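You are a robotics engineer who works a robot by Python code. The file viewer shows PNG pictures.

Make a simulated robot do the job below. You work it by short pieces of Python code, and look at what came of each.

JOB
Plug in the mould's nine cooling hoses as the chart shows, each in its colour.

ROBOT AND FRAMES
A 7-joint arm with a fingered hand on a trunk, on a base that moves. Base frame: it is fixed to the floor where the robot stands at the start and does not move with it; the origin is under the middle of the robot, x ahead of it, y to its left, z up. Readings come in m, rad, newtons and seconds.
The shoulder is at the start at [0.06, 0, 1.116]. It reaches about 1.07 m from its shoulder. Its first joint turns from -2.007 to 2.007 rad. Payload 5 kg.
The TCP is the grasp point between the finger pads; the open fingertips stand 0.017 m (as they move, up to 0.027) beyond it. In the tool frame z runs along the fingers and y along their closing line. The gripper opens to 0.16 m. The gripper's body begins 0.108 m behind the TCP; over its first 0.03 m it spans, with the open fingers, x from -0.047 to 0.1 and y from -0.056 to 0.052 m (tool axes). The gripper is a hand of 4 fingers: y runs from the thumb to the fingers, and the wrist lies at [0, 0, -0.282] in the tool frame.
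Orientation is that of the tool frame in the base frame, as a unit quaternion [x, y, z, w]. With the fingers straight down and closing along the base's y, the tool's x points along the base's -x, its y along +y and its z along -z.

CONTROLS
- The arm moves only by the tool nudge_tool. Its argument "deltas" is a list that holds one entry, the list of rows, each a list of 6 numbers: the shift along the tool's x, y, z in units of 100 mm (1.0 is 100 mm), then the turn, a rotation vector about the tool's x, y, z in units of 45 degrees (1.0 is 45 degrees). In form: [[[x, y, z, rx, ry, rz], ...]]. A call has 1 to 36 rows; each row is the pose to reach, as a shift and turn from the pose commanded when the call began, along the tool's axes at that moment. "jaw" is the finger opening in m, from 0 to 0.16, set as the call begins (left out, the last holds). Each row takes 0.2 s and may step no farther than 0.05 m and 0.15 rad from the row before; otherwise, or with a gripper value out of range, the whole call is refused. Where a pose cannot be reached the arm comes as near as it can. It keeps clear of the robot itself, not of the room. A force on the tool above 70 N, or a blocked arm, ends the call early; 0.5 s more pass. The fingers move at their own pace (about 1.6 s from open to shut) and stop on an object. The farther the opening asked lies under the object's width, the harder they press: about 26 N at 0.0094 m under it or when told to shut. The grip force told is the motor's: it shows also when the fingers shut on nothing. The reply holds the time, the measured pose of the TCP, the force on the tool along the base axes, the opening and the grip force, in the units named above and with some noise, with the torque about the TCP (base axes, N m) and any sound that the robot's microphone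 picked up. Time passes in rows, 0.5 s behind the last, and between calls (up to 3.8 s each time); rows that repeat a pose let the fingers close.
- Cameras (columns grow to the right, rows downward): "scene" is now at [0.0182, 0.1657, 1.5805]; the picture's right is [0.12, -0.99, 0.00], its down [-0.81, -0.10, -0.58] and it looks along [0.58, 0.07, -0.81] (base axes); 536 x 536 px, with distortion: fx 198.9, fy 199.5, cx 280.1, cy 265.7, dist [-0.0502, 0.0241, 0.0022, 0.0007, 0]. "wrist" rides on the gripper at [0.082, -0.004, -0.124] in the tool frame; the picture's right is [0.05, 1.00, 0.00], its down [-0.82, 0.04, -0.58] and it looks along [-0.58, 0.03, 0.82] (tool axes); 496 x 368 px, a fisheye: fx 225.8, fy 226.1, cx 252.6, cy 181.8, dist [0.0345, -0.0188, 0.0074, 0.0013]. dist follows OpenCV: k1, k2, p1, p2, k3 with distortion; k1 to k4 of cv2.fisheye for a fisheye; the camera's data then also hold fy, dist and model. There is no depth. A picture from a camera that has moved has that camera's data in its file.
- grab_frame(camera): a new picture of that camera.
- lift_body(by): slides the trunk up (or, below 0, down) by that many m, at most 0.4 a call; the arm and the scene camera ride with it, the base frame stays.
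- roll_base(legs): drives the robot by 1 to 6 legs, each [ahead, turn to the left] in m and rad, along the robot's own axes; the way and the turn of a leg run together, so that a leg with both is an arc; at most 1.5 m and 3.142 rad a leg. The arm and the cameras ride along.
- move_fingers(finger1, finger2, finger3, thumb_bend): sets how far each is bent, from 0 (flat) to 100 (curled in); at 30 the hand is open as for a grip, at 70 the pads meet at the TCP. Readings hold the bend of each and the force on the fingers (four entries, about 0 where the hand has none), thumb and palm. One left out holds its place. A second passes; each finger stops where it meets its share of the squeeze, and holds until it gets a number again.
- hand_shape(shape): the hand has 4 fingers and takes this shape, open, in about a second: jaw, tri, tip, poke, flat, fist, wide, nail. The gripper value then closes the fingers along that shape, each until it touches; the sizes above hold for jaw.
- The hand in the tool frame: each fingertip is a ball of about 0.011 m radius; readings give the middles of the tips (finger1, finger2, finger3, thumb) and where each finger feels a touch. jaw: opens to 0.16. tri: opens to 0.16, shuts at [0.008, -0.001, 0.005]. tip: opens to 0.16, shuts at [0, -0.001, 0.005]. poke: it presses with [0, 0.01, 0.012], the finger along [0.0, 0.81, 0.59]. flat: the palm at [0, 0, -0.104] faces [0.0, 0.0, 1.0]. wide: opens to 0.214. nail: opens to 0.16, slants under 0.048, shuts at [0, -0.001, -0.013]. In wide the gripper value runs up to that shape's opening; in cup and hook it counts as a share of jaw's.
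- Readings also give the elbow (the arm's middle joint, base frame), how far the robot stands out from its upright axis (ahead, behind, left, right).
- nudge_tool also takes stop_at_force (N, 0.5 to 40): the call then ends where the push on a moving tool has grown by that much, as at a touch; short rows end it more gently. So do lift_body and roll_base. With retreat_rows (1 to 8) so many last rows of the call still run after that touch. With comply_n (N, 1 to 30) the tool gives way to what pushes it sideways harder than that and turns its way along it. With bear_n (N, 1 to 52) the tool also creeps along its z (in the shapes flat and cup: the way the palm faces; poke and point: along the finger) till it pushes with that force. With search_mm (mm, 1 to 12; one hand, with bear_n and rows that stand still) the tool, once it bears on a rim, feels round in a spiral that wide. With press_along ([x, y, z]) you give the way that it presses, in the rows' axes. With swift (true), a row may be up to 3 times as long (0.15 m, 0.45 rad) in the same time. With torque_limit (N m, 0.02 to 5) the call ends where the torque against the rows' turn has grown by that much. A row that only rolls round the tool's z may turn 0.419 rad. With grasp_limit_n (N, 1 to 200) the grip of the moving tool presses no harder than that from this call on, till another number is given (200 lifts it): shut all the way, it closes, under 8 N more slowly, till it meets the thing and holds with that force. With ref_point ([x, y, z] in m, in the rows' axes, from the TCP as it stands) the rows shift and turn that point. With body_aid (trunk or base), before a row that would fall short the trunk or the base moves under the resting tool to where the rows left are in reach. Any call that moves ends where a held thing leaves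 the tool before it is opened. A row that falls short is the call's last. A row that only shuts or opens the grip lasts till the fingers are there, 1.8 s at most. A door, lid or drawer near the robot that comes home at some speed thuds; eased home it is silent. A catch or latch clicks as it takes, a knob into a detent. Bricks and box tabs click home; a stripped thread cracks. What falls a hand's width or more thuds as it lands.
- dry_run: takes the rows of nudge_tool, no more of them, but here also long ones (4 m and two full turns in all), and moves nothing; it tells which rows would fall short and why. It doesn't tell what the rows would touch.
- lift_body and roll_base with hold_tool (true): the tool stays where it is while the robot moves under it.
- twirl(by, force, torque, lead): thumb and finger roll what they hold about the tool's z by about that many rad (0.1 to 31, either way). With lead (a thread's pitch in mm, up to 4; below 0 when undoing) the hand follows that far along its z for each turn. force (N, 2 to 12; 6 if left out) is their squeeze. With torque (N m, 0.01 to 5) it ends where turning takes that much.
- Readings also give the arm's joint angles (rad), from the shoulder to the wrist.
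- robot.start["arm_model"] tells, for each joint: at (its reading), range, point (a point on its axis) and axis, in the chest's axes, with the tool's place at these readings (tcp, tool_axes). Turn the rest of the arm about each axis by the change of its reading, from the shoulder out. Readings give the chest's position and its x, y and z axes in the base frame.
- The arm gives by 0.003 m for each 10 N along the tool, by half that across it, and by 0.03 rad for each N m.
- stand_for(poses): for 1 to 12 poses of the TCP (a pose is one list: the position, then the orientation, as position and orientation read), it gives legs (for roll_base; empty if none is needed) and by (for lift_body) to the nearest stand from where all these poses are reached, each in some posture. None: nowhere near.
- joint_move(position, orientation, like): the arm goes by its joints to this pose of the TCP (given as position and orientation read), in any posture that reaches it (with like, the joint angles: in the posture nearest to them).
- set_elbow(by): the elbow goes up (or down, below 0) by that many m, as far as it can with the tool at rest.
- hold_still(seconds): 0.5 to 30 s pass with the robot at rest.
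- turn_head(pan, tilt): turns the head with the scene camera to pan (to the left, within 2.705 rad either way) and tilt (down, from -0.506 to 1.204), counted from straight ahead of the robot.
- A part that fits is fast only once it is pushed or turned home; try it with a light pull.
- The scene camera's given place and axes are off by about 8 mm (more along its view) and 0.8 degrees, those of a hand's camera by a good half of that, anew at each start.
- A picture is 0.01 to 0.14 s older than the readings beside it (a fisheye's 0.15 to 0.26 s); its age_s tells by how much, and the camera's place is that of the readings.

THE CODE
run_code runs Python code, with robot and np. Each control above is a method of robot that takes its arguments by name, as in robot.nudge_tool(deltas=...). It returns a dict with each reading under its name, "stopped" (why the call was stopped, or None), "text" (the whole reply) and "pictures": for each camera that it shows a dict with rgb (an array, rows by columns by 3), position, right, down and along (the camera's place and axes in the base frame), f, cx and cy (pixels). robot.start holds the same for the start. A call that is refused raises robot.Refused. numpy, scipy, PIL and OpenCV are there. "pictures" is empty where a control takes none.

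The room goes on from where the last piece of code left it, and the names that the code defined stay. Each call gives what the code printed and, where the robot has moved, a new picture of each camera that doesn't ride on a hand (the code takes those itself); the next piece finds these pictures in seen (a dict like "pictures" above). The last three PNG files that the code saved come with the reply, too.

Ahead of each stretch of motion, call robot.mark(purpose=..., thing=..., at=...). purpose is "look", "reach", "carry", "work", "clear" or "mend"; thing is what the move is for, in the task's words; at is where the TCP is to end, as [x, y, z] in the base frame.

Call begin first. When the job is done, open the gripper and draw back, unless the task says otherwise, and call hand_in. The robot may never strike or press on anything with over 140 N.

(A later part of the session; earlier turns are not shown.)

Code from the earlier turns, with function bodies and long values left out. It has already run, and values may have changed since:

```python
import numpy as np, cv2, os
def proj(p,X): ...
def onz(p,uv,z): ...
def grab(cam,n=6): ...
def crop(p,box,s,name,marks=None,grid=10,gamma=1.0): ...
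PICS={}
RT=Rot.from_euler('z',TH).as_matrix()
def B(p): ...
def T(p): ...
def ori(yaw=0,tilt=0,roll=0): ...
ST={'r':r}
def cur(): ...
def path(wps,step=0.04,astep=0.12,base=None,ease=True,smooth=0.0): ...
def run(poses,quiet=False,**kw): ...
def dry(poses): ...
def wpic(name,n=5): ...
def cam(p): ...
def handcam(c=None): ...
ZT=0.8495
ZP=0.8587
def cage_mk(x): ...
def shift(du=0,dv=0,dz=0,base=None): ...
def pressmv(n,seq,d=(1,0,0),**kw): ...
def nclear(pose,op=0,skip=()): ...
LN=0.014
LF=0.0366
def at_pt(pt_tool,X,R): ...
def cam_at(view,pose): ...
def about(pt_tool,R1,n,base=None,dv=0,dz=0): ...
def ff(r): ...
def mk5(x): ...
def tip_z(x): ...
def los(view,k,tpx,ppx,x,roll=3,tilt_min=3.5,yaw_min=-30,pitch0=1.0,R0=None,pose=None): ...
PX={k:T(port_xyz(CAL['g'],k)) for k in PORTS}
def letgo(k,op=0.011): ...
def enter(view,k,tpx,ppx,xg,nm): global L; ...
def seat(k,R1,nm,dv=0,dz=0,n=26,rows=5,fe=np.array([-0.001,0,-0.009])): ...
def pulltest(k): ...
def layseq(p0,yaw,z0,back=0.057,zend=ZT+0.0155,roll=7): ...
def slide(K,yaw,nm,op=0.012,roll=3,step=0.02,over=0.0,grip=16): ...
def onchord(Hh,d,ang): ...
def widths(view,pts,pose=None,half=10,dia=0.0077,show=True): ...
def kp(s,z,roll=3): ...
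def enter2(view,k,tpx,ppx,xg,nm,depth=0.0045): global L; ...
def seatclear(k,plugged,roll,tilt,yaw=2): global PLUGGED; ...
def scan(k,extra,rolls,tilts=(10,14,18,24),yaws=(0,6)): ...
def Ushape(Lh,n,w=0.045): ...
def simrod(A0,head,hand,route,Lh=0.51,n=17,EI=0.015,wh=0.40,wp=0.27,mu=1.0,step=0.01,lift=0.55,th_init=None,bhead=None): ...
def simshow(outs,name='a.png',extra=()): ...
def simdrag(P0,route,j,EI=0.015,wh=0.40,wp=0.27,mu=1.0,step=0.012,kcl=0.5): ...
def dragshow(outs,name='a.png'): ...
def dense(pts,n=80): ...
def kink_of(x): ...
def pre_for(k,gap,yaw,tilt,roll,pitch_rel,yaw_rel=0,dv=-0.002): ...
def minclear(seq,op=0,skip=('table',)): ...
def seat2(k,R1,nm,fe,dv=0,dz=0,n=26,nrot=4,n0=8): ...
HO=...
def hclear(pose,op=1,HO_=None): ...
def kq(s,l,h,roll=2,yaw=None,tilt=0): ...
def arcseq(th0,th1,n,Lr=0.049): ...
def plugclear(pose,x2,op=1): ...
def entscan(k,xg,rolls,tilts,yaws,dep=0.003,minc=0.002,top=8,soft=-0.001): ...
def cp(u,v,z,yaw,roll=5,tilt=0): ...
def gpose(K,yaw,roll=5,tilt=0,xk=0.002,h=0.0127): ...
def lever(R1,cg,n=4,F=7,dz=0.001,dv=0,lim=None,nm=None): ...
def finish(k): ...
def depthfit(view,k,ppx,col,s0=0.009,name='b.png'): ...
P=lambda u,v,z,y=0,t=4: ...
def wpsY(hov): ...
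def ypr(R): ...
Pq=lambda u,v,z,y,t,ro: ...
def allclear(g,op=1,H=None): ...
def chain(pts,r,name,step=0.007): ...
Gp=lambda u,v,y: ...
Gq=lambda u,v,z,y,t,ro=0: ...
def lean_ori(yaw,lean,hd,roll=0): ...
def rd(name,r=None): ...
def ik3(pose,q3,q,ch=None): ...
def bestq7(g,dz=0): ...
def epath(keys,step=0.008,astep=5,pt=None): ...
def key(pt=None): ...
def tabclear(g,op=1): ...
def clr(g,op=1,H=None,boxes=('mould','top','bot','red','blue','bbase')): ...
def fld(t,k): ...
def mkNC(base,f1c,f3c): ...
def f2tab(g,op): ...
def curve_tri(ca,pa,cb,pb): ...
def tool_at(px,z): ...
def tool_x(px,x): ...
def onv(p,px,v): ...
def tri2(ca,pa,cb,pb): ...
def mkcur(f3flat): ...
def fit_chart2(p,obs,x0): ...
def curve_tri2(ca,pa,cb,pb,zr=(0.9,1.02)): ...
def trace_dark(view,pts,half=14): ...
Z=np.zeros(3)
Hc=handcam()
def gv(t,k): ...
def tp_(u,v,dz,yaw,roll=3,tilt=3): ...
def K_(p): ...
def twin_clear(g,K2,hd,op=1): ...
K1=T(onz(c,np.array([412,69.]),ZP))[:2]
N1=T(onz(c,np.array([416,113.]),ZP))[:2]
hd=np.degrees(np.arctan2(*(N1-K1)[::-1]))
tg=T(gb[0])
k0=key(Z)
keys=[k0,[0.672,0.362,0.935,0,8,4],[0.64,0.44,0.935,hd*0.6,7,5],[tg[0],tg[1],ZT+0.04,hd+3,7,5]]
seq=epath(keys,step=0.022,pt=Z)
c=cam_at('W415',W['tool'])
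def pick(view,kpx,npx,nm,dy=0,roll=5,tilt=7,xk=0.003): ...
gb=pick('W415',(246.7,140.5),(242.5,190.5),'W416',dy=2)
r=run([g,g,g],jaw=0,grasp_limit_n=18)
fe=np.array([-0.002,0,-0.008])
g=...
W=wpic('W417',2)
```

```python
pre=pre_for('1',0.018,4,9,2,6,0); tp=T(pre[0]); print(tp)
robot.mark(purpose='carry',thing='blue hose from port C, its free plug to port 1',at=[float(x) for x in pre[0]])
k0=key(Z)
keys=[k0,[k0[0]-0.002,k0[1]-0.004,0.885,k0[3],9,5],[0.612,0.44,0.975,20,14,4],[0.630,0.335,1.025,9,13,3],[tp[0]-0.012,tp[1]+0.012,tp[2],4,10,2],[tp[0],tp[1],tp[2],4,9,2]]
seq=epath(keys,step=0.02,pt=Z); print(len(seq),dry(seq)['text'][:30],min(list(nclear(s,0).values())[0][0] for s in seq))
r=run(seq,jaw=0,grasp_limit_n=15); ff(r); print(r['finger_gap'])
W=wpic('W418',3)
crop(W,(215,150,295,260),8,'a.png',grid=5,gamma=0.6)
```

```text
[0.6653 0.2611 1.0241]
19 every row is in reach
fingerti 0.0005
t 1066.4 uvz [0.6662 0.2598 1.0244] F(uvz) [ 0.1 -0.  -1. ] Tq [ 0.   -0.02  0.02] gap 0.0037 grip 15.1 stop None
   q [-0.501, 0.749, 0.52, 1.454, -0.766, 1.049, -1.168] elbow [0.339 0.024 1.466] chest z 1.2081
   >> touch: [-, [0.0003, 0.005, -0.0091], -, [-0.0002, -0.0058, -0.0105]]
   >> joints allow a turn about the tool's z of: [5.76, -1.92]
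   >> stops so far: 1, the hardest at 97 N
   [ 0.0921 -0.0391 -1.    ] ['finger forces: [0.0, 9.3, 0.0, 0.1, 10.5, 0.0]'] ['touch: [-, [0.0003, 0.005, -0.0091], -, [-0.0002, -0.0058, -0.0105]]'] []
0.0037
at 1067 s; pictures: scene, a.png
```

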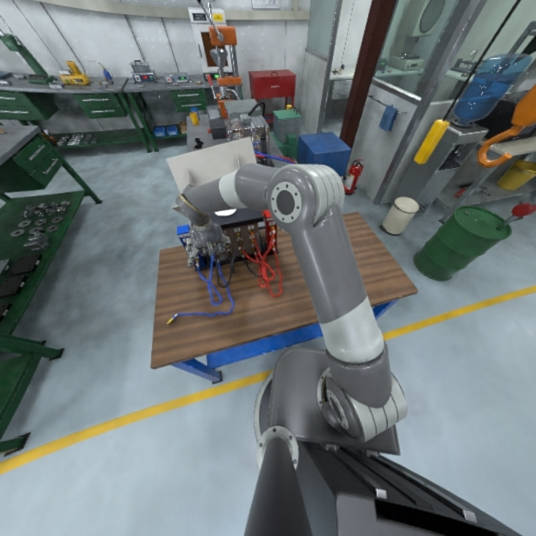

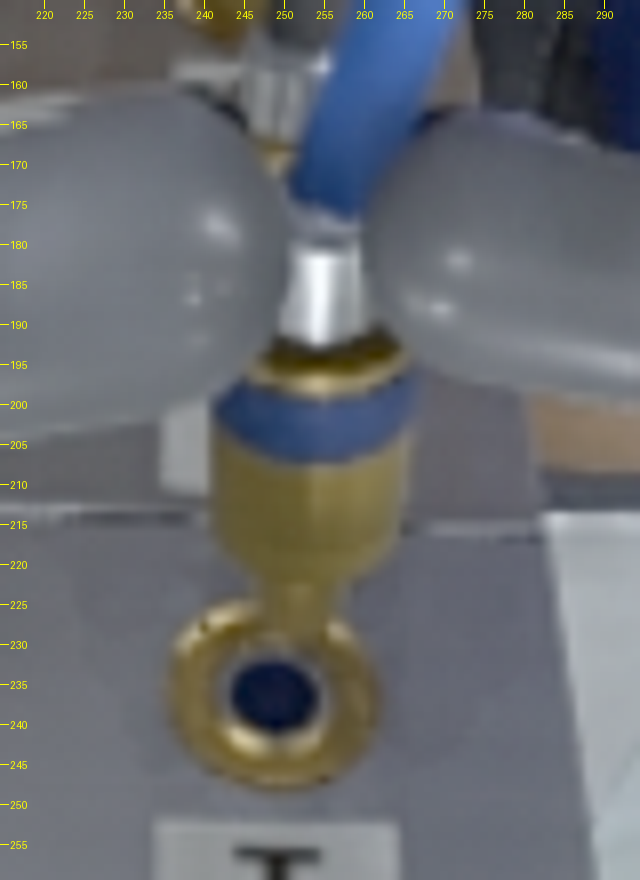

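```python
xg=np.array([-0.0003,-0.009,0.0335,6,-0.3])
c_,a_=cage_mk(xg); print(proj(Hc,np.array([c_+LN*a_,c_,c_-LF*a_])).round(1).tolist())
L=los('W418','1',(251.4,224.8),(248.7,236.3),xg,R0=ori(3,9,2))
g=L['at'](-0.005)
robot.mark(purpose='work',thing='plug the blue hose into port 1',at=[float(x) for x in L['at'](0.0006,0.014)[0]])
r=run(path([g],step=0.006,astep=0.03),stop_at_force=6); ff(r)
W=wpic('W419',3)
crop(W,(227,197,277,252),15,'a.png',grid=2,gamma=0.5)
```

```text
[[250.8, 225.1], [251.6, 213.3], [254.3, 174.3]]
port [0.7334 0.264  1.0319] tip now [0.7111 0.2638 1.0353] ray [ 0.82  0.09 -0.57]
t 1068.4 uvz [0.683  0.2592 1.0251] F(uvz) [-0.2  0.1 -0.5] Tq [-0.   -0.01  0.  ] gap 0.0036 grip 15.1 stop None
   q [-0.515, 0.784, 0.508, 1.386, -0.773, 1.086, -1.185] elbow [0.347 0.029 1.459] chest z 1.2081
   >> touch: [-, [0.001, 0.0051, -0.0092], -, [-0.0002, -0.0064, -0.0096]]
   >> joints allow a turn about the tool's z of: [5.76, -1.92]
   >> stops so far: 1, the hardest at 97 N
   [-0.1841  0.0781 -0.5   ] ['finger forces: [0.0, 9.2, 0.0, 0.1, 10.6, 0.0]'] ['touch: [-, [0.001, 0.0051, -0.0092], -, [-0.0002, -0.0064, -0.0096]]'] []
at 1068 s; pictures: scene, a.png
```

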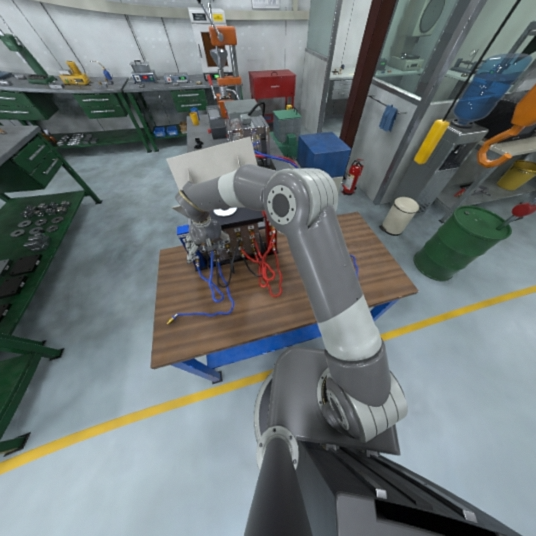

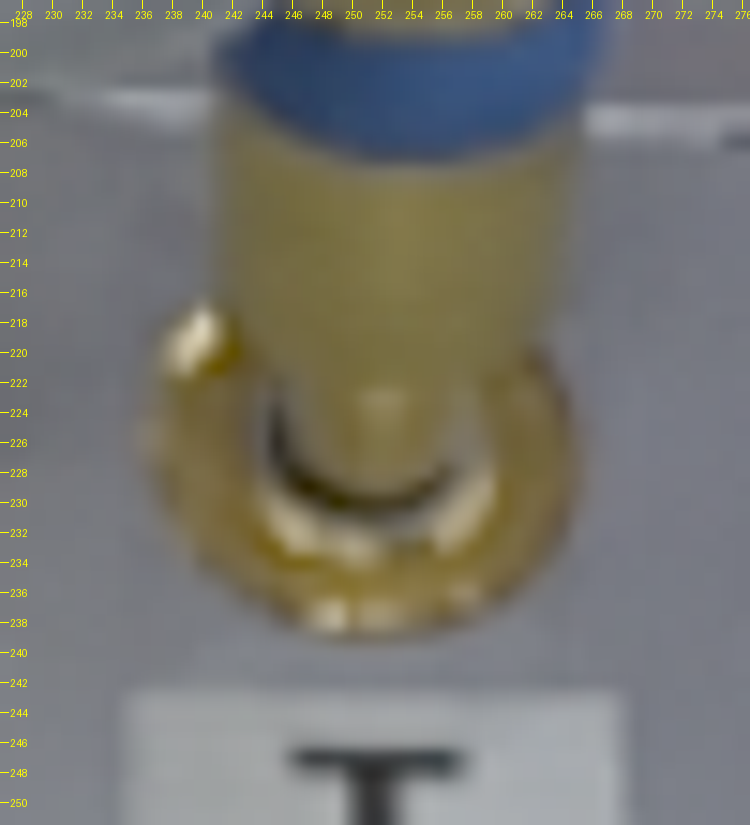

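```python
e=enter2('W419','1',(251.5,224.8),(250.6,226.3),xg,'W420',0.004)
```

```text
port [0.7334 0.2633 1.0334] tip now [0.7284 0.2635 1.0354] ray [ 0.82  0.09 -0.57]
{'top': (0.0039, 'f32'), 'blue': (0.008, 'f30'), 'mould': (0.0305, 'f32'), 'plug5': (0.044, 'f20')}
t 1069.9 uvz [0.6888 0.2606 1.0217] F(uvz) [-7.8  0.5 -0.2] Tq [ 0.04 -0.07 -0.02] gap 0.0036 grip 15.0 stop None
   q [-0.52, 0.805, 0.503, 1.354, -0.778, 1.096, -1.197] elbow [0.352 0.033 1.451] chest z 1.2086
   >> touch: [-, [0.0, 0.0054, -0.0084], -, [-0.0005, -0.007, -0.0094]]
   >> joints allow a turn about the tool's z of: [5.76, -1.92]
   >> stops so far: 1, the hardest at 97 N
   [-7.8276  0.4981 -0.2   ] ['finger forces: [0.1, 9.5, 0.1, 0.0, 12.1, 0.0]'] ['touch: [-, [0.0, 0.0054, -0.0084], -, [-0.0005, -0.007, -0.0094]]'] []
tip [ 0.0012 -0.0006 -0.0004]
at 1070 s; pictures: scene, a.png
```

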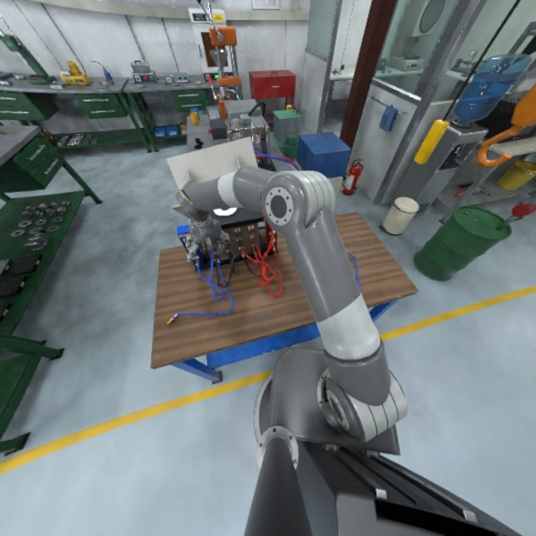

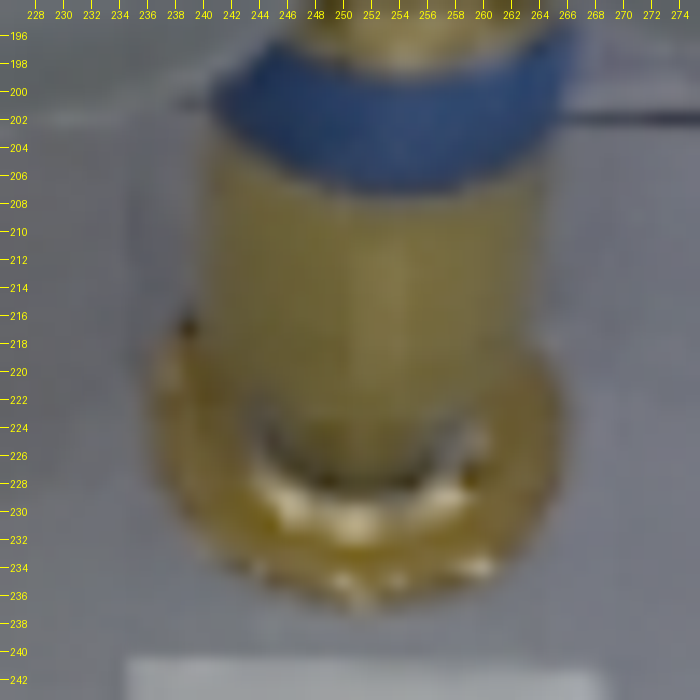

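```python
fe=np.array([-0.002,-0.0003,-0.009]); Xf=T(cur()[0]+cur()[1]@fe); print(Xf,L['Pp'])
seq=about(fe,ori(5,11,2),4,dv=L['Pp'][1]-Xf[1]-0.0008,dz=L['Pp'][2]-Xf[2]+0.0005); seq+=[seq[-1]]*2
r=pressmv(11,seq,grasp_limit_n=25); ff(r); print(T(cur()[0]+cur()[1]@fe))
W=wpic('W421',2)
crop(W,(225,165,285,245),10,'a.png',grid=5,gamma=0.5)
```

```text
[0.6894 0.26   1.0309] [0.7334 0.2633 1.0334]
   (ended 0.0022 m, 0.010 rad off the last row)
t 1071.2 uvz [0.6919 0.2623 1.0234] F(uvz) [-11.4  -3.4  -3.3] Tq [ 0.04  0.06 -0.2 ] gap 0.0021 grip 24.9 stop None
   q [-0.513, 0.794, 0.508, 1.375, -0.782, 1.059, -1.203] elbow [0.347 0.03  1.457] chest z 1.2086
   >> touch: [-, [0.0013, 0.0033, -0.0097], -, [-0.0044, -0.0067, -0.0046]]
   >> joints allow a turn about the tool's z of: [5.585, -1.92]
   >> stops so far: 1, the hardest at 97 N
   [-11.0587  -3.019   -4.4   ] ['finger forces: [0.0, 16.1, 0.0, 0.0, 32.2, 0.0]'] ['touch: [-, [0.0013, 0.0033, -0.0097], -, [-0.0044, -0.0067, -0.0046]]'] []
[0.6923 0.2617 1.0326]
at 1071 s; pictures: scene, a.png
```

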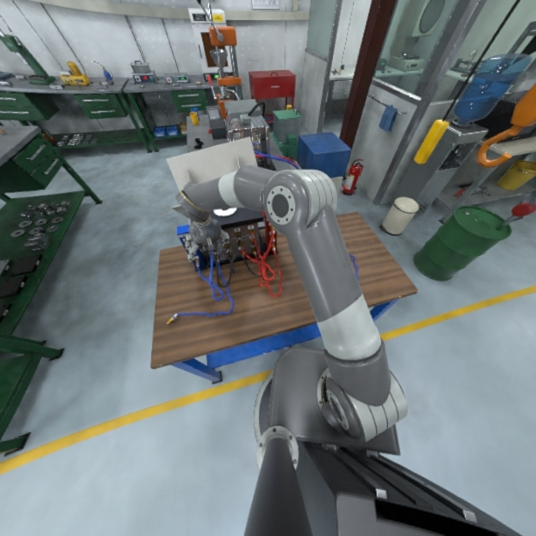

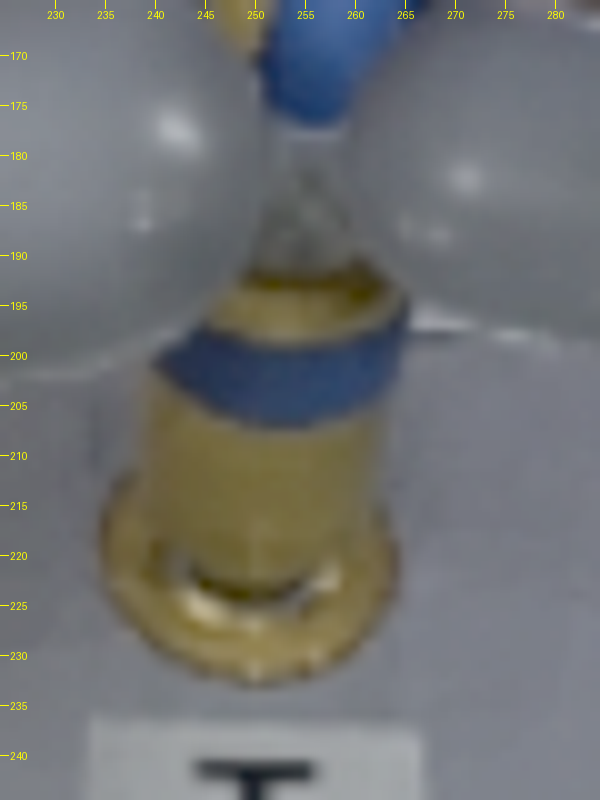

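```python
seq=[shift(0,0.0003,0.0008),shift(0,0.0005,0.0015)]; seq+=[seq[-1]]*2
r=pressmv(16,seq); ff(r); print(T(cur()[0]+cur()[1]@fe))
W=wpic('W422',2)
crop(W,(225,165,285,245),10,'a.png',grid=5,gamma=0.5)
```

```text
(ended 0.0020 m, 0.003 rad off the last row)
t 1072.4 uvz [0.6918 0.2617 1.0233] F(uvz) [-14.4  -4.3  -4.2] Tq [ 0.01  0.07 -0.24] gap 0.0021 grip 25.2 stop None
   q [-0.515, 0.798, 0.508, 1.367, -0.782, 1.065, -1.208] elbow [0.351 0.03  1.454] chest z 1.2086
   >> touch: [-, [0.0002, 0.0038, -0.0088], -, [-0.0052, -0.0069, -0.0045]]
   >> joints allow a turn about the tool's z of: [5.585, -1.92]
   >> stops so far: 1, the hardest at 97 N
   [-14.5964  -5.211   -4.5   ] ['finger forces: [0.1, 16.2, 0.0, 0.0, 35.1, 0.0]'] ['touch: [-, [0.0002, 0.0038, -0.0088], -, [-0.0052, -0.0069, -0.0045]]'] []
[0.6922 0.261  1.0325]
at 1072 s; pictures: scene, a.png
```

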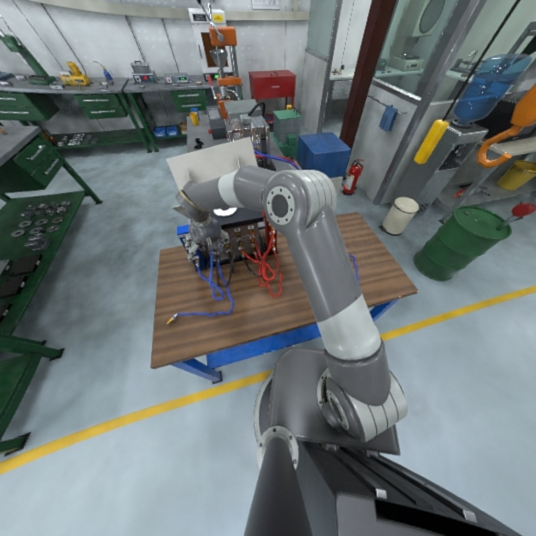

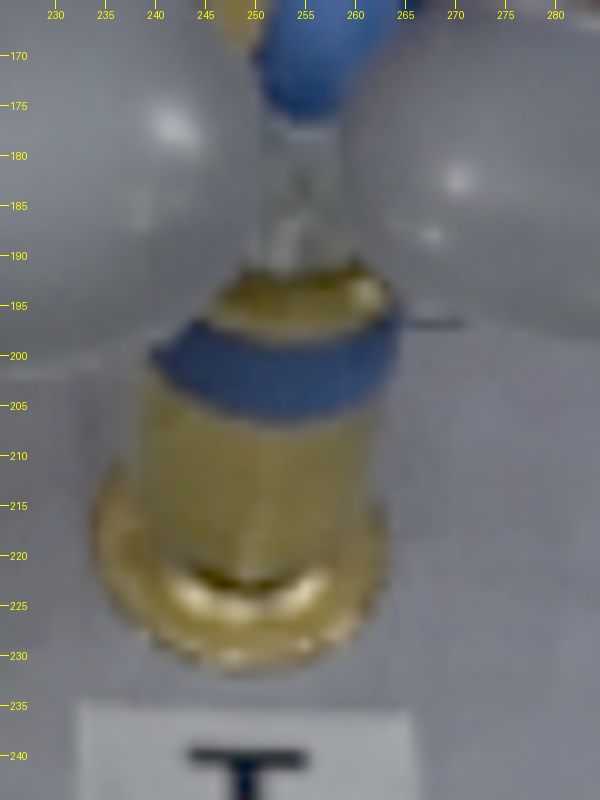

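```python
seq=about(fe,ori(3.3,10.5,2),2,dv=0.0,dz=0.0003); seq+=[seq[-1]]*4
r=pressmv(26,seq); ff(r); print(T(cur()[0]+cur()[1]@fe))
W=wpic('W423',2)
crop(W,(225,165,285,245),10,'a.png',grid=5,gamma=0.5)
```

```text
(ended 0.0074 m, 0.004 rad off the last row)
t 1073.8 uvz [0.6992 0.2627 1.0239] F(uvz) [-19.9  -3.7  -3.6] Tq [ 0.03  0.01 -0.18] gap 0.0021 grip 25.2 stop None
   q [-0.532, 0.812, 0.492, 1.333, -0.791, 1.091, -1.189] elbow [0.354 0.035 1.45 ] chest z 1.2075
   >> touch: [-, [0.0013, 0.004, -0.0092], [-0.04, 0.0941, 0.0061], [-0.0051, -0.0067, -0.0038]]
   >> joints allow a turn about the tool's z of: [5.411, -1.92]
   >> heard: snap
   >> stops so far: 1, the hardest at 97 N
   [-20.7195  -4.0242  -2.8   ] ['finger forces: [0.1, 17.5, 0.8, 0.1, 38.4, 0.0]'] ['touch: [-, [0.0013, 0.004, -0.0092], [-0.04, 0.0941, 0.0061], [-0.0051, -0.0067, -0.0038]]'] ['heard: snap']
[0.6996 0.2621 1.0331]
at 1074 s; pictures: scene, a.png
```

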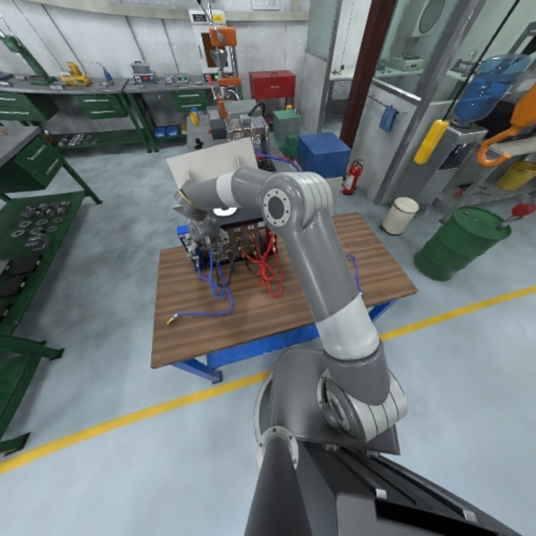

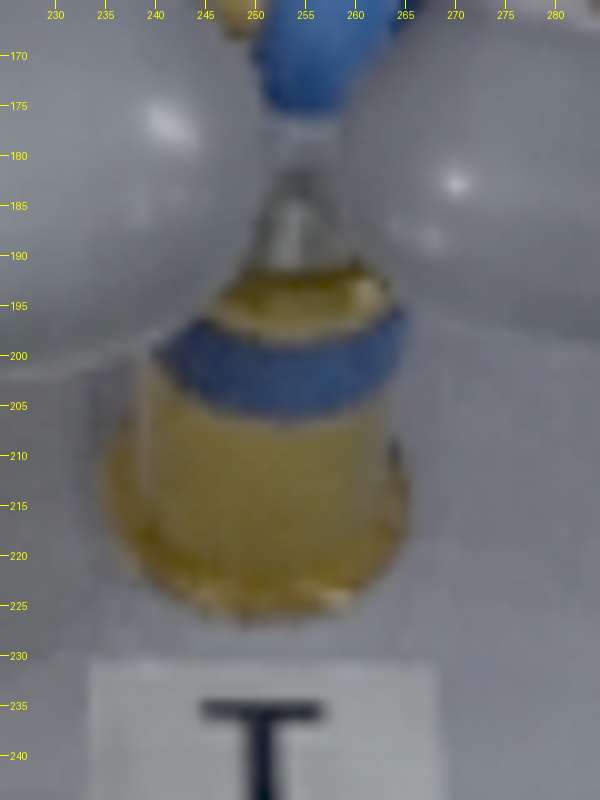

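```python
ok=finish('1'); print(ok)
ST['cmd']=cur()
r=run([shift(-0.002,0,0),shift(-0.005,0,0.001)],jaw=0.017,grasp_limit_n=18); ff(r)
k0=key(Z)
robot.mark(purpose='reach',thing='free plug of the blue hose from port 9',at=[float(x) for x in B(np.array([0.51,0.47,ZT]))])
keys=[k0,[0.668,0.265,1.05,5,10,2],[0.62,0.33,1.065,25,9,3],[0.565,0.41,1.02,62,8,4]]
seq=epath(keys,step=0.022,astep=7,pt=Z); print(len(seq),dry(seq)['text'][:30])
r=run(seq); ff(r)
W=wpic('W424',2); c=cam_at('W424',W['tool'])
crop(W,(0,0,496,368),2,'b.png',grid=20,gamma=0.8)
S=grab('scene',3); cs=cam(S); PICS['S424']=S
crop(S,(150,225,260,340),8,'a.png',grid=10,gamma=0.8)
```

```text
[ 2.5251  2.6218 -0.5   ] ['finger forces: [0.0, 9.5, 0.0, 0.1, 12.2, 0.1]'] ['touch: [-, [-0.0001, 0.0041, -0.0074], -, [-0.0028, -0.0074, -0.0061]]'] []
pull 2.5 N, hand moved [-0.0002 -0.      0.002 ]
   (ended 0.0021 m, 0.003 rad off the last row)
t 1076.5 uvz [0.6829 0.2626 1.0254] F(uvz) [ 0.3  1.1 -0.2] Tq [-0.01 -0.02 -0.04] gap 0.0 grip 2.3 stop stopped in row 3: the held thing left the tool; the commanded pose is now the measured one
   q [-0.524, 0.763, 0.497, 1.422, -0.782, 1.033, -1.143] elbow [0.344 0.03  1.464] chest z 1.2071
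   >> joints allow a turn about the tool's z of: [5.585, -1.92]
   >> stops so far: 1, the hardest at 97 N
   >> stopped in row 3: the held thing left the tool; the commanded pose is now the measured one
   [ 0.3378  1.0516 -0.2   ] ['finger forces: [0.1, 0.1, 0.0, 0.0, 0.0, 0.0]'] [] []
True
t 1077.6 uvz [0.6793 0.2619 1.0267] F(uvz) [-0.7  0.2 -0.4] Tq [ 0.03 -0.01 -0.01] gap 0.0153 grip 0.0 stop None
   q [-0.522, 0.75, 0.499, 1.44, -0.78, 1.026, -1.134] elbow [0.342 0.032 1.467] chest z 1.2071
   >> joints allow a turn about the tool's z of: [5.585, -1.92]
   >> stops so far: 1, the hardest at 97 N
   [-0.6834  0.1815 -0.4   ] ['finger forces: [0.0, 0.0, 0.0, 0.0, 0.0, 0.0]'] [] []
12 every row is in reach
fingerti
t 1080.8 uvz [0.563  0.4087 1.0181] F(uvz) [-0.4  0.3  0. ] Tq [ 0.02  0.01 -0.01] gap 0.0161 grip 0.1 stop None
   q [-0.588, 0.855, 0.756, 1.41, -0.843, 1.157, -1.969] elbow [0.352 0.062 1.44 ] chest z 1.2071
   >> joints allow a turn about the tool's z of: [6.283, -1.047]
   >> stops so far: 1, the hardest at 97 N
   [-0.4212  0.2874  0.    ] ['finger forces: [0.0, 0.0, 0.0, 0.1, 0.0, 0.0]'] [] []
at 1081 s; pictures: scene, b.png, a.png
```

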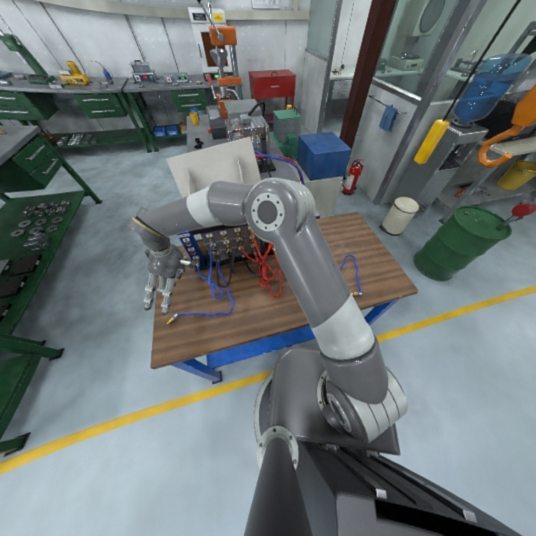

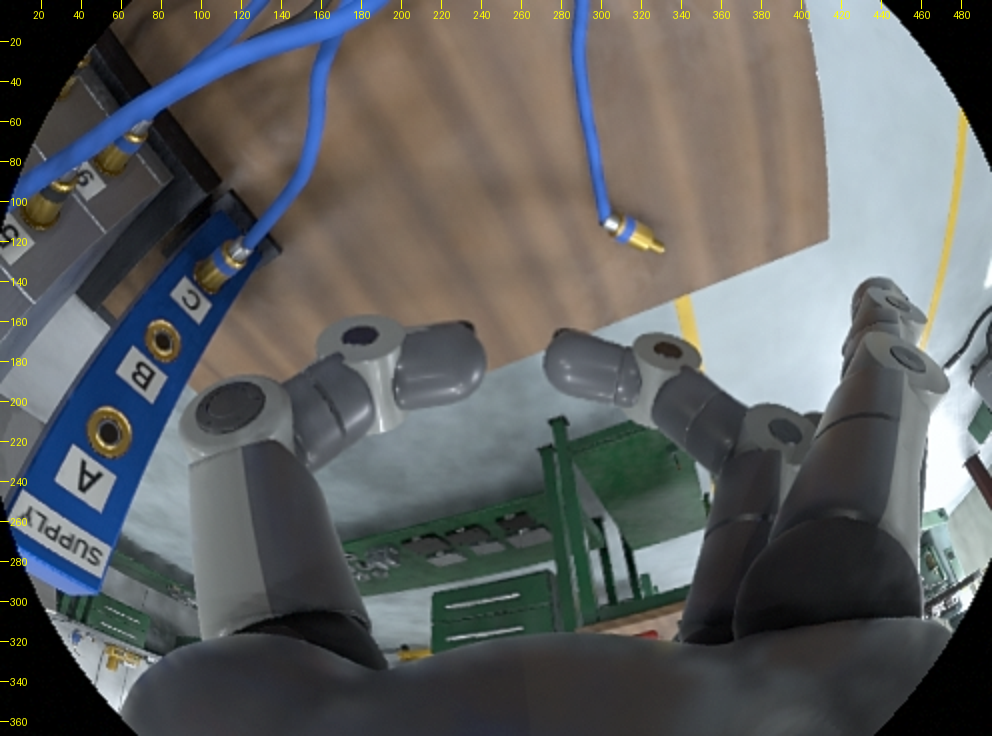

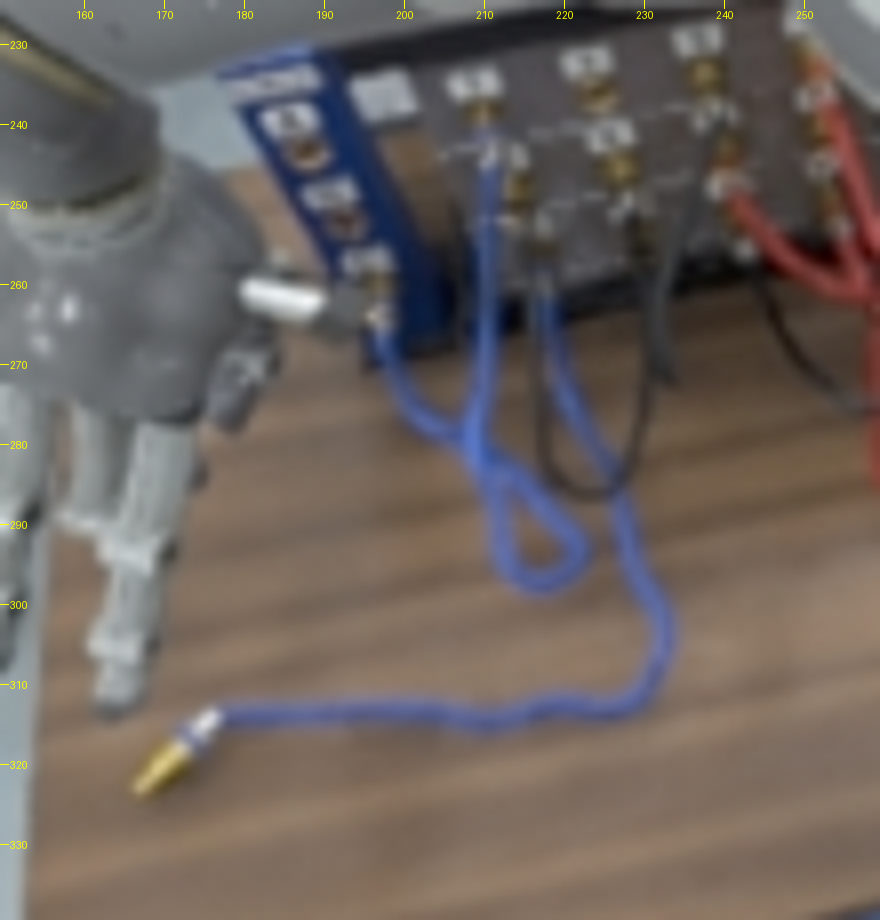

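```python
K1=T(onz(c,np.array([302,109.]),ZP))[:2]; N1=T(onz(c,np.array([330.5,124.]),ZP))[:2]; hd=np.degrees(np.arctan2(*(N1-K1)[::-1])); print(K1,hd,np.linalg.norm(N1-K1))
yw=min(hd-6,120)
gb=gpose(np.r_[K1,ZP],yw,roll=5,tilt=7,xk=0.0025,h=0.0128); tg=T(gb[0])
robot.mark(purpose='reach',thing='free plug of the blue hose from port 9',at=[float(x) for x in gb[0]])
ST['cmd']=cur(); k0=key(Z)
keys=[k0,[0.53,0.455,0.96,98,7,5],[tg[0],tg[1],ZT+0.04,yw,7,5]]
seq=epath(keys,step=0.022,astep=7,pt=Z); d=dry(seq+[gb]); print(len(seq),d['text'][:200])
if d['text'].startswith('every'):
    r=run(seq); ff(r)
    W=wpic('W425',3); c=cam_at('W425',W['tool'])
    crop(W,(200,100,310,210),8,'a.png',grid=5,gamma=0.7)
```

```text
[0.5085 0.4694] 128.27384575145473 0.0511195093448981
11 every row is in reach
fingertips at the last pose, as now bent (base frame): [[0.232, 0.515, 0.873], [0.271, 0.617, 0.865], [0.185, 0.551, 0.881], [0.296, 0.649, 0.863]]
t 1083.3 uvz [0.5062 0.4731 0.8915] F(uvz) [-0.7  0.5 -0.1] Tq [-0.05  0.02  0.02] gap 0.0161 grip 0.2 stop None
   q [-0.745, 1.176, 0.801, 1.218, -1.025, 1.265, -2.885] elbow [0.391 0.129 1.333] chest z 1.2071
   >> joints allow a turn about the tool's z of: [6.283, -0.175]
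   >> stops so far: 1, the hardest at 97 N
   [-0.6583  0.4967 -0.1   ] ['finger forces: [0.0, 0.0, 0.1, 0.0, 0.0, 0.1]'] [] []
at 1083 s; pictures: scene, a.png
```

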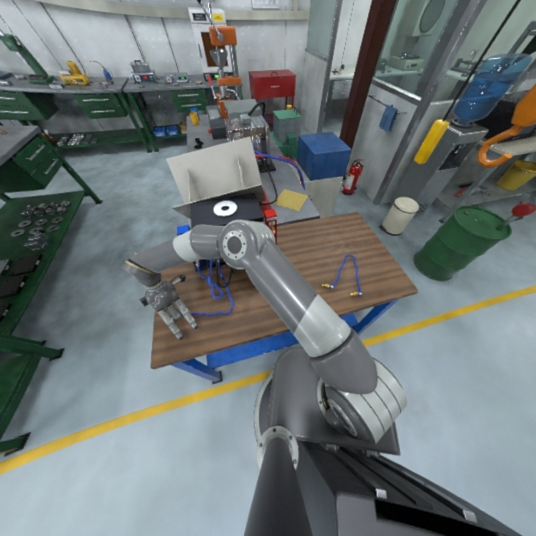

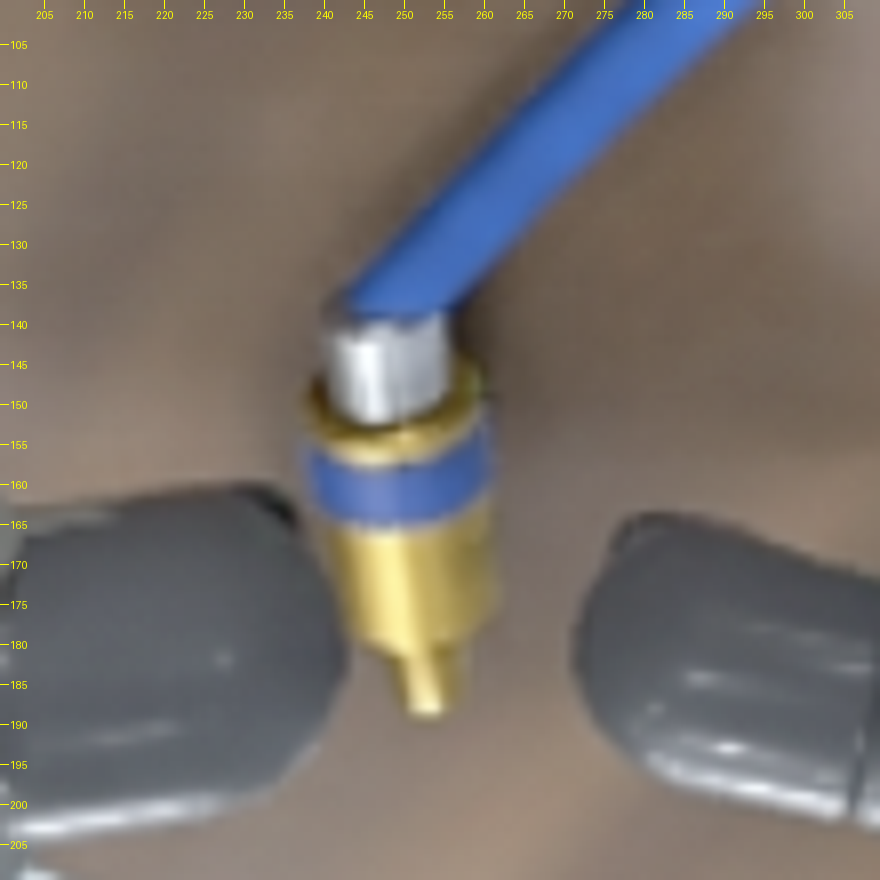

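```python
gb=pick('W425',(247.5,136.5),(253,186),'W426',dy=-8,xk=0.0033)
```

```text
[0.5111 0.4692] 127.18999593188131 0.05218905711259342
t 1085.4 uvz [0.5088 0.471  0.849 ] F(uvz) [0.9 0.8 2.9] Tq [ 0.   -0.04  0.  ] gap 0.0166 grip 0.1 stop None
   q [-0.761, 1.236, 0.773, 1.203, -1.035, 1.199, -2.84] elbow [0.395 0.134 1.308] chest z 1.2072
   >> touch: [-, -, -, [0.0053, -0.0224, -0.0038]]
   >> joints allow a turn about the tool's z of: [6.283, -0.175]
   >> stops so far: 1, the hardest at 97 N
   [0.8901 0.8172 2.9   ] ['finger forces: [0.1, 0.0, 0.1, 0.1, 3.2, 0.1]'] ['touch: [-, -, -, [0.0053, -0.0224, -0.0038]]'] []
at 1085 s; pictures: scene, a.png
```

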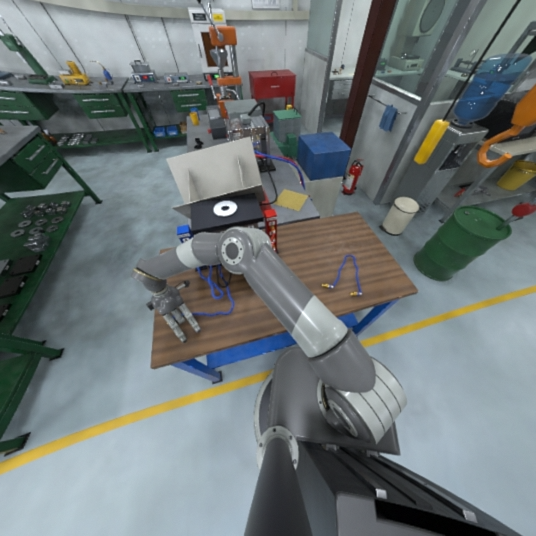

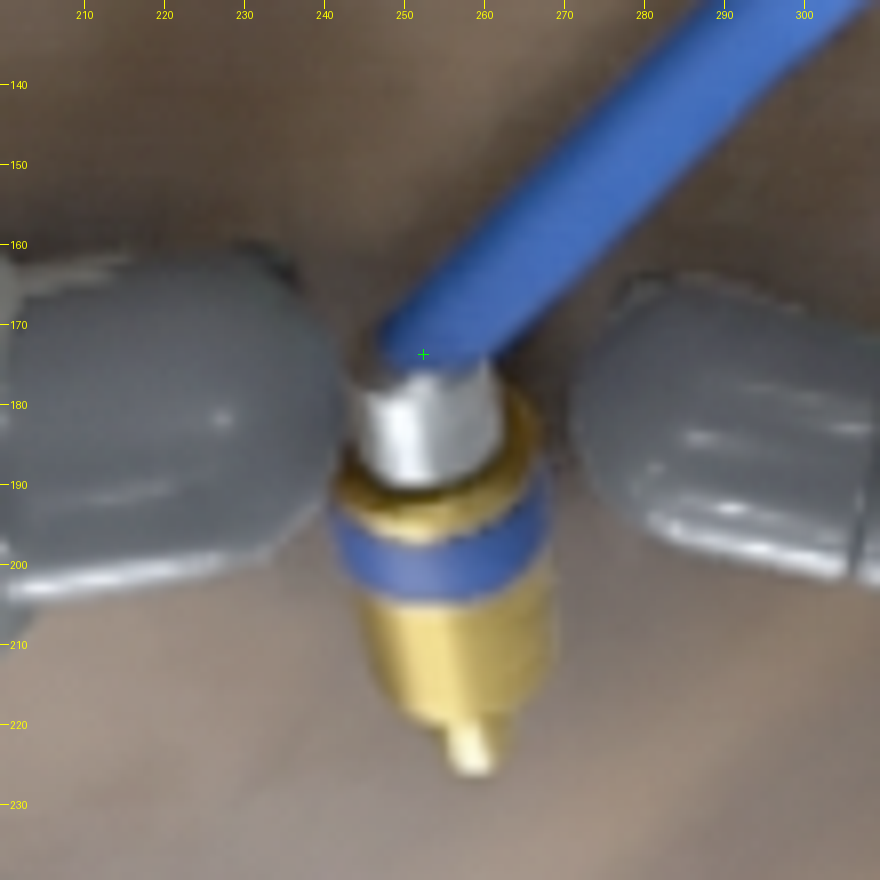

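```python
g=shift(0,0,0.0004)
r=run([g,g,g],jaw=0,grasp_limit_n=18); ff(r); print(r['finger_gap'],r['grasp_force'])
c24=cam_at('W424',PICS['W424']['tool']); cs=cam(PICS['S424'])
curve_tri2(c24,[(20,88),(50,68),(85,47),(120,28),(160,13),(185,2)],cs,[(210.5,243),(210.5,255),(210,268),(208.8,277),(210,284),(212,294),(216,297.5)],zr=(0.9,1.05))
fe=np.array([-0.002,0,-0.009])
H1={'1':[[0.696,0.2646,1.034],[0.66,0.268,1.02],[0.62,0.275,1.0],[0.58,0.285,0.96]]}
for o_ in ((0,9,0),(0,9,-8),(0,9,-14),(0,9,-18),(-2,9,-14)):
    g=at_pt(fe,np.array([0.7005,PX['B'][1],0.9745]),ori(*o_)); print(o_,clr(g,0,H1))
W=wpic('W427',2); crop(W,(215,150,295,240),8,'a.png',grid=5,gamma=0.6)
```

```text
t 1086.7 uvz [0.5079 0.4724 0.8499] F(uvz) [-0.8 -0.8  3.2] Tq [ 0.04 -0.04  0.  ] gap 0.0059 grip 17.6 stop None
   q [-0.759, 1.234, 0.773, 1.208, -1.035, 1.196, -2.836] elbow [0.395 0.134 1.308] chest z 1.2071
   >> touch: [-, [-0.0009, 0.0047, -0.0104], -, [0.0009, -0.0093, -0.0101]]
   >> joints allow a turn about the tool's z of: [6.283, -0.175]
   >> stops so far: 1, the hardest at 97 N
   [-0.0165  0.9847  2.7   ] ['finger forces: [0.0, 8.0, 0.0, 0.1, 11.8, 0.0]'] ['touch: [-, [-0.0009, 0.0047, -0.0104], -, [0.0009, -0.0093, -0.0101]]'] []
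0.0059 17.6
(20, 88) [0.6588 0.2731 1.0219] 0.05 z range [1.016 1.026]
(50, 68) [0.6392 0.2788 1.0094] 0.03 z range [1.003 1.015]
(85, 47) [0.6163 0.2848 0.9981] 0.04 z range [0.992 1.004]
(120, 28) [0.5921 0.2905 0.9931] 0.02 z range [0.987 0.999]
(160, 13) [0.5694 0.297  0.9844] 0.03 z range [0.976 0.992]
(185, 2) [0.5551 0.2984 0.9731] 0.04 z range [0.964 0.982]
(0, 9, 0) ([('top', (-0.0045, 'body0')), ('blue', (0.0061, 'body0'))], {'1': (0.0165, 'th2')}, 0.1011)
(0, 9, -8) ([('top', (0.0027, 'body0')), ('blue', (0.0061, 'body0'))], {'1': (0.0204, 'th2')}, 0.0865)
(0, 9, -14) ([('blue', (0.0061, 'body0')), ('top', (0.0131, 'body0'))], {'1': (0.0254, 'th2')}, 0.0758)
(0, 9, -18) ([('blue', (0.0061, 'body0')), ('top', (0.0209, 'body0'))], {'1': (0.0294, 'th2')}, 0.069)
(-2, 9, -14) ([('blue', (0.0053, 'body0')), ('top', (0.013, 'body0'))], {'1': (0.0256, 'th2')}, 0.0758)
at 1087 s; pictures: scene, a.png
```

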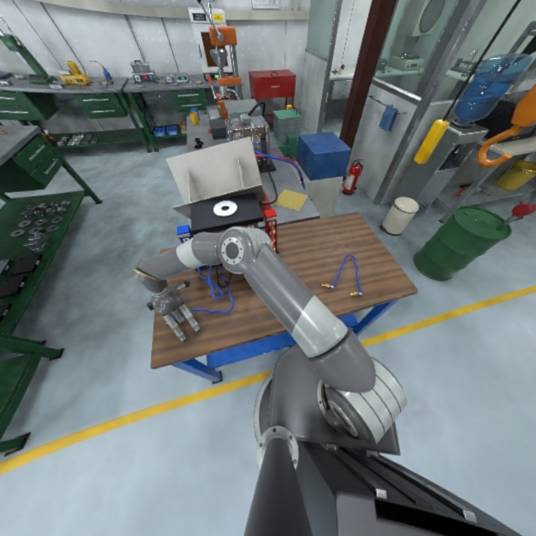

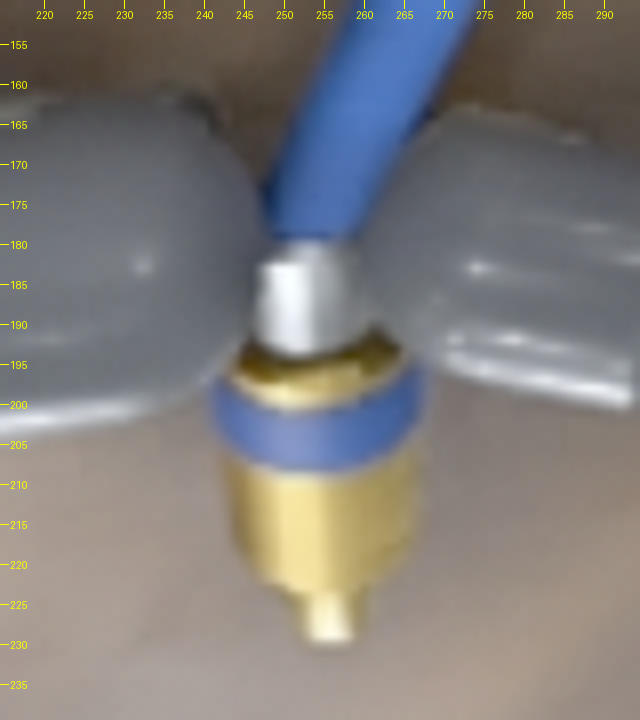

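```python
HO['1']=[[0.696,0.2646,1.034],[0.659,0.273,1.022],[0.616,0.285,0.998],[0.57,0.297,0.984],[0.54,0.298,0.95]]
pre=pre_for('B',0.018,-2,8.5,-10,6,3); tp=T(pre[0]); print(tp)
robot.mark(purpose='carry',thing='blue hose from port 9, its free plug to port B',at=[float(x) for x in pre[0]])
k0=key(Z)
keys=[k0,[k0[0]+0.004,k0[1]-0.002,0.885,k0[3]-6,7,5],[0.56,0.455,0.945,70,9,2],[0.615,0.415,0.968,25,10,-5],[tp[0]-0.012,tp[1]+0.012,tp[2],2,9,-9],[tp[0],tp[1],tp[2],-2,8.5,-10]]
seq=epath(keys,step=0.02,astep=6.5,pt=Z); print(len(seq),dry(seq)['text'][:30],min(list(nclear(s,0).values())[0][0] for s in seq),min(clr(s,0,{'1':HO['1']})[1]['1'][0] for s in seq))
r=run(seq,jaw=0,grasp_limit_n=15); ff(r); print(r['finger_gap'])
W=wpic('W428',3)
crop(W,(215,150,295,260),8,'a.png',grid=5,gamma=0.6)
```

```text
[0.6655 0.356  0.9647]
22 every row is in reach
fingerti 0.0014 0.0118
t 1091.7 uvz [0.664  0.3554 0.9643] F(uvz) [ 0.9 -0.4 -0.2] Tq [-0.01  0.05  0.  ] gap 0.0038 grip 15.0 stop None
   q [-0.894, 1.012, 0.307, 1.063, -0.927, 1.349, -1.031] elbow [0.356 0.153 1.38 ] chest z 1.2085
   >> touch: [-, [0.0001, 0.0039, -0.0093], -, [-0.0003, -0.0071, -0.0114]]
   >> joints allow a turn about the tool's z of: [5.061, -1.92]
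   >> stops so far: 1, the hardest at 97 N
   [ 0.9205 -0.3907 -0.2   ] ['finger forces: [0.0, 10.6, 0.1, 0.0, 10.9, 0.1]'] ['touch: [-, [0.0001, 0.0039, -0.0093], -, [-0.0003, -0.0071, -0.0114]]'] []
0.0038
at 1092 s; pictures: scene, a.png
```

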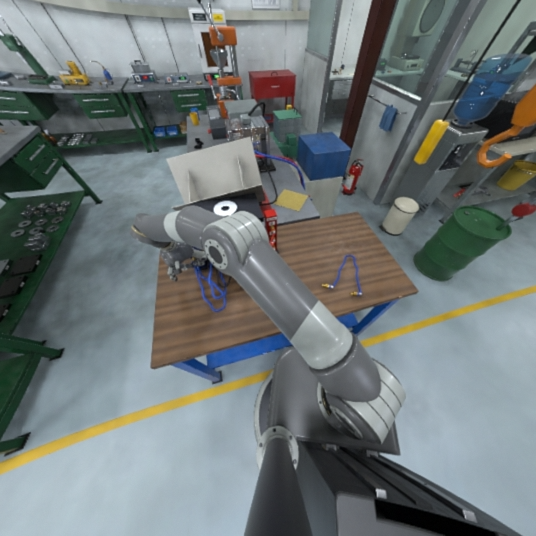

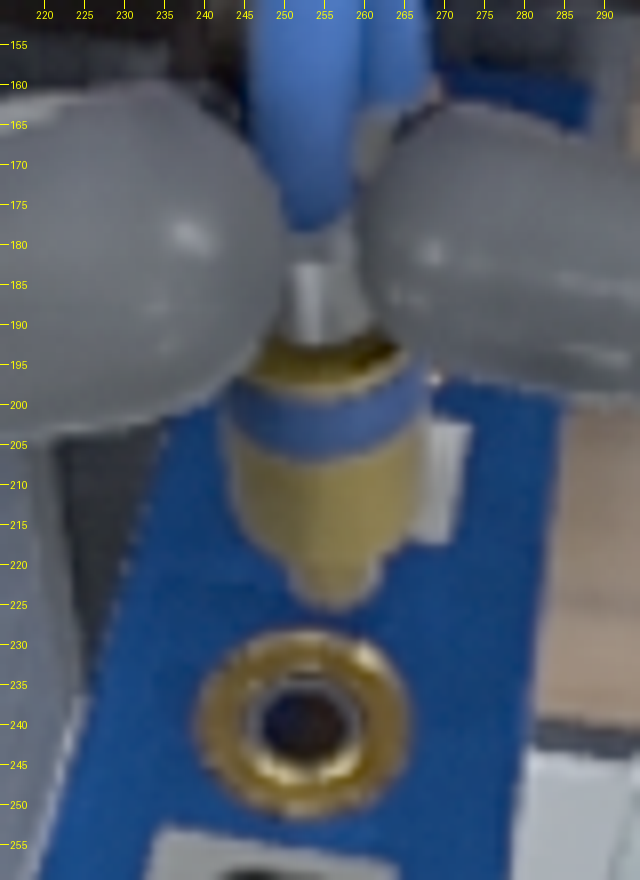

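```python
def align(xg,roll,pitch=1.5,head=0.0):
    c_,a_=cage_mk(xg)
    def f(v):
        d=RT.T@ori(v[0],v[1],roll)@a_; return [np.degrees(np.arctan2(d[1],d[0]))-head,np.degrees(np.arcsin(d[2]))-pitch]
    from scipy.optimize import fsolve
    return fsolve(f,[0,8])
xg=np.array([-0.0007,-0.0095,0.0335,11.5,5.5])
c_,a_=cage_mk(xg); print(proj(Hc,np.array([c_+LN*a_,c_,c_-LF*a_])).round(1).tolist())
yt=align(xg,-10,pitch=1.0,head=1.0); print(yt)
L=los('W428','B',(256.3,221.2),(252.3,239.7),xg,R0=ori(yt[0],yt[1],-10))
g=L['at'](-0.005); print(nclear(L['at'](0.0006,0.014),0))
robot.mark(purpose='work',thing='plug the blue hose into port B',at=[float(x) for x in L['at'](0.0006,0.014)[0]])
r=run(path([g],step=0.006,astep=0.03),stop_at_force=6); ff(r)
W=wpic('W429',3)
crop(W,(231,194,281,249),15,'a.png',grid=2,gamma=0.5)
```

```text
[[256.5, 220.7], [255.7, 210.3], [253.1, 175.1]]
[-4.7632 13.4933]
port [0.7337 0.3569 0.9749] tip now [0.7117 0.3593 0.9711] ray [ 0.85 -0.11 -0.52]
{'top': (0.0101, 'body0'), 'blue': (0.0114, 'body0'), 'hose1': (0.0215, 'th2'), 'plug1': (0.0227, 'th2')}
t 1093.2 uvz [0.682  0.355  0.9693] F(uvz) [-0.1  0.   0.3] Tq [-0.03  0.03  0.  ] gap 0.0038 grip 15.0 stop None
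   q [-0.913, 1.004, 0.276, 1.075, -0.953, 1.285, -0.929] elbow [0.354 0.155 1.384] chest z 1.2085
   >> touch: [-, [0.0001, 0.0041, -0.009], -, [-0.0001, -0.0061, -0.01]]
   >> joints allow a turn about the tool's z of: [4.887, -2.094]
   >> stops so far: 1, the hardest at 97 N
   [-0.0921  0.0391  0.3   ] ['finger forces: [0.0, 10.7, 0.1, 0.0, 10.9, 0.0]'] ['touch: [-, [0.0001, 0.0041, -0.009], -, [-0.0001, -0.0061, -0.01]]'] []
at 1093 s; pictures: scene, a.png
```

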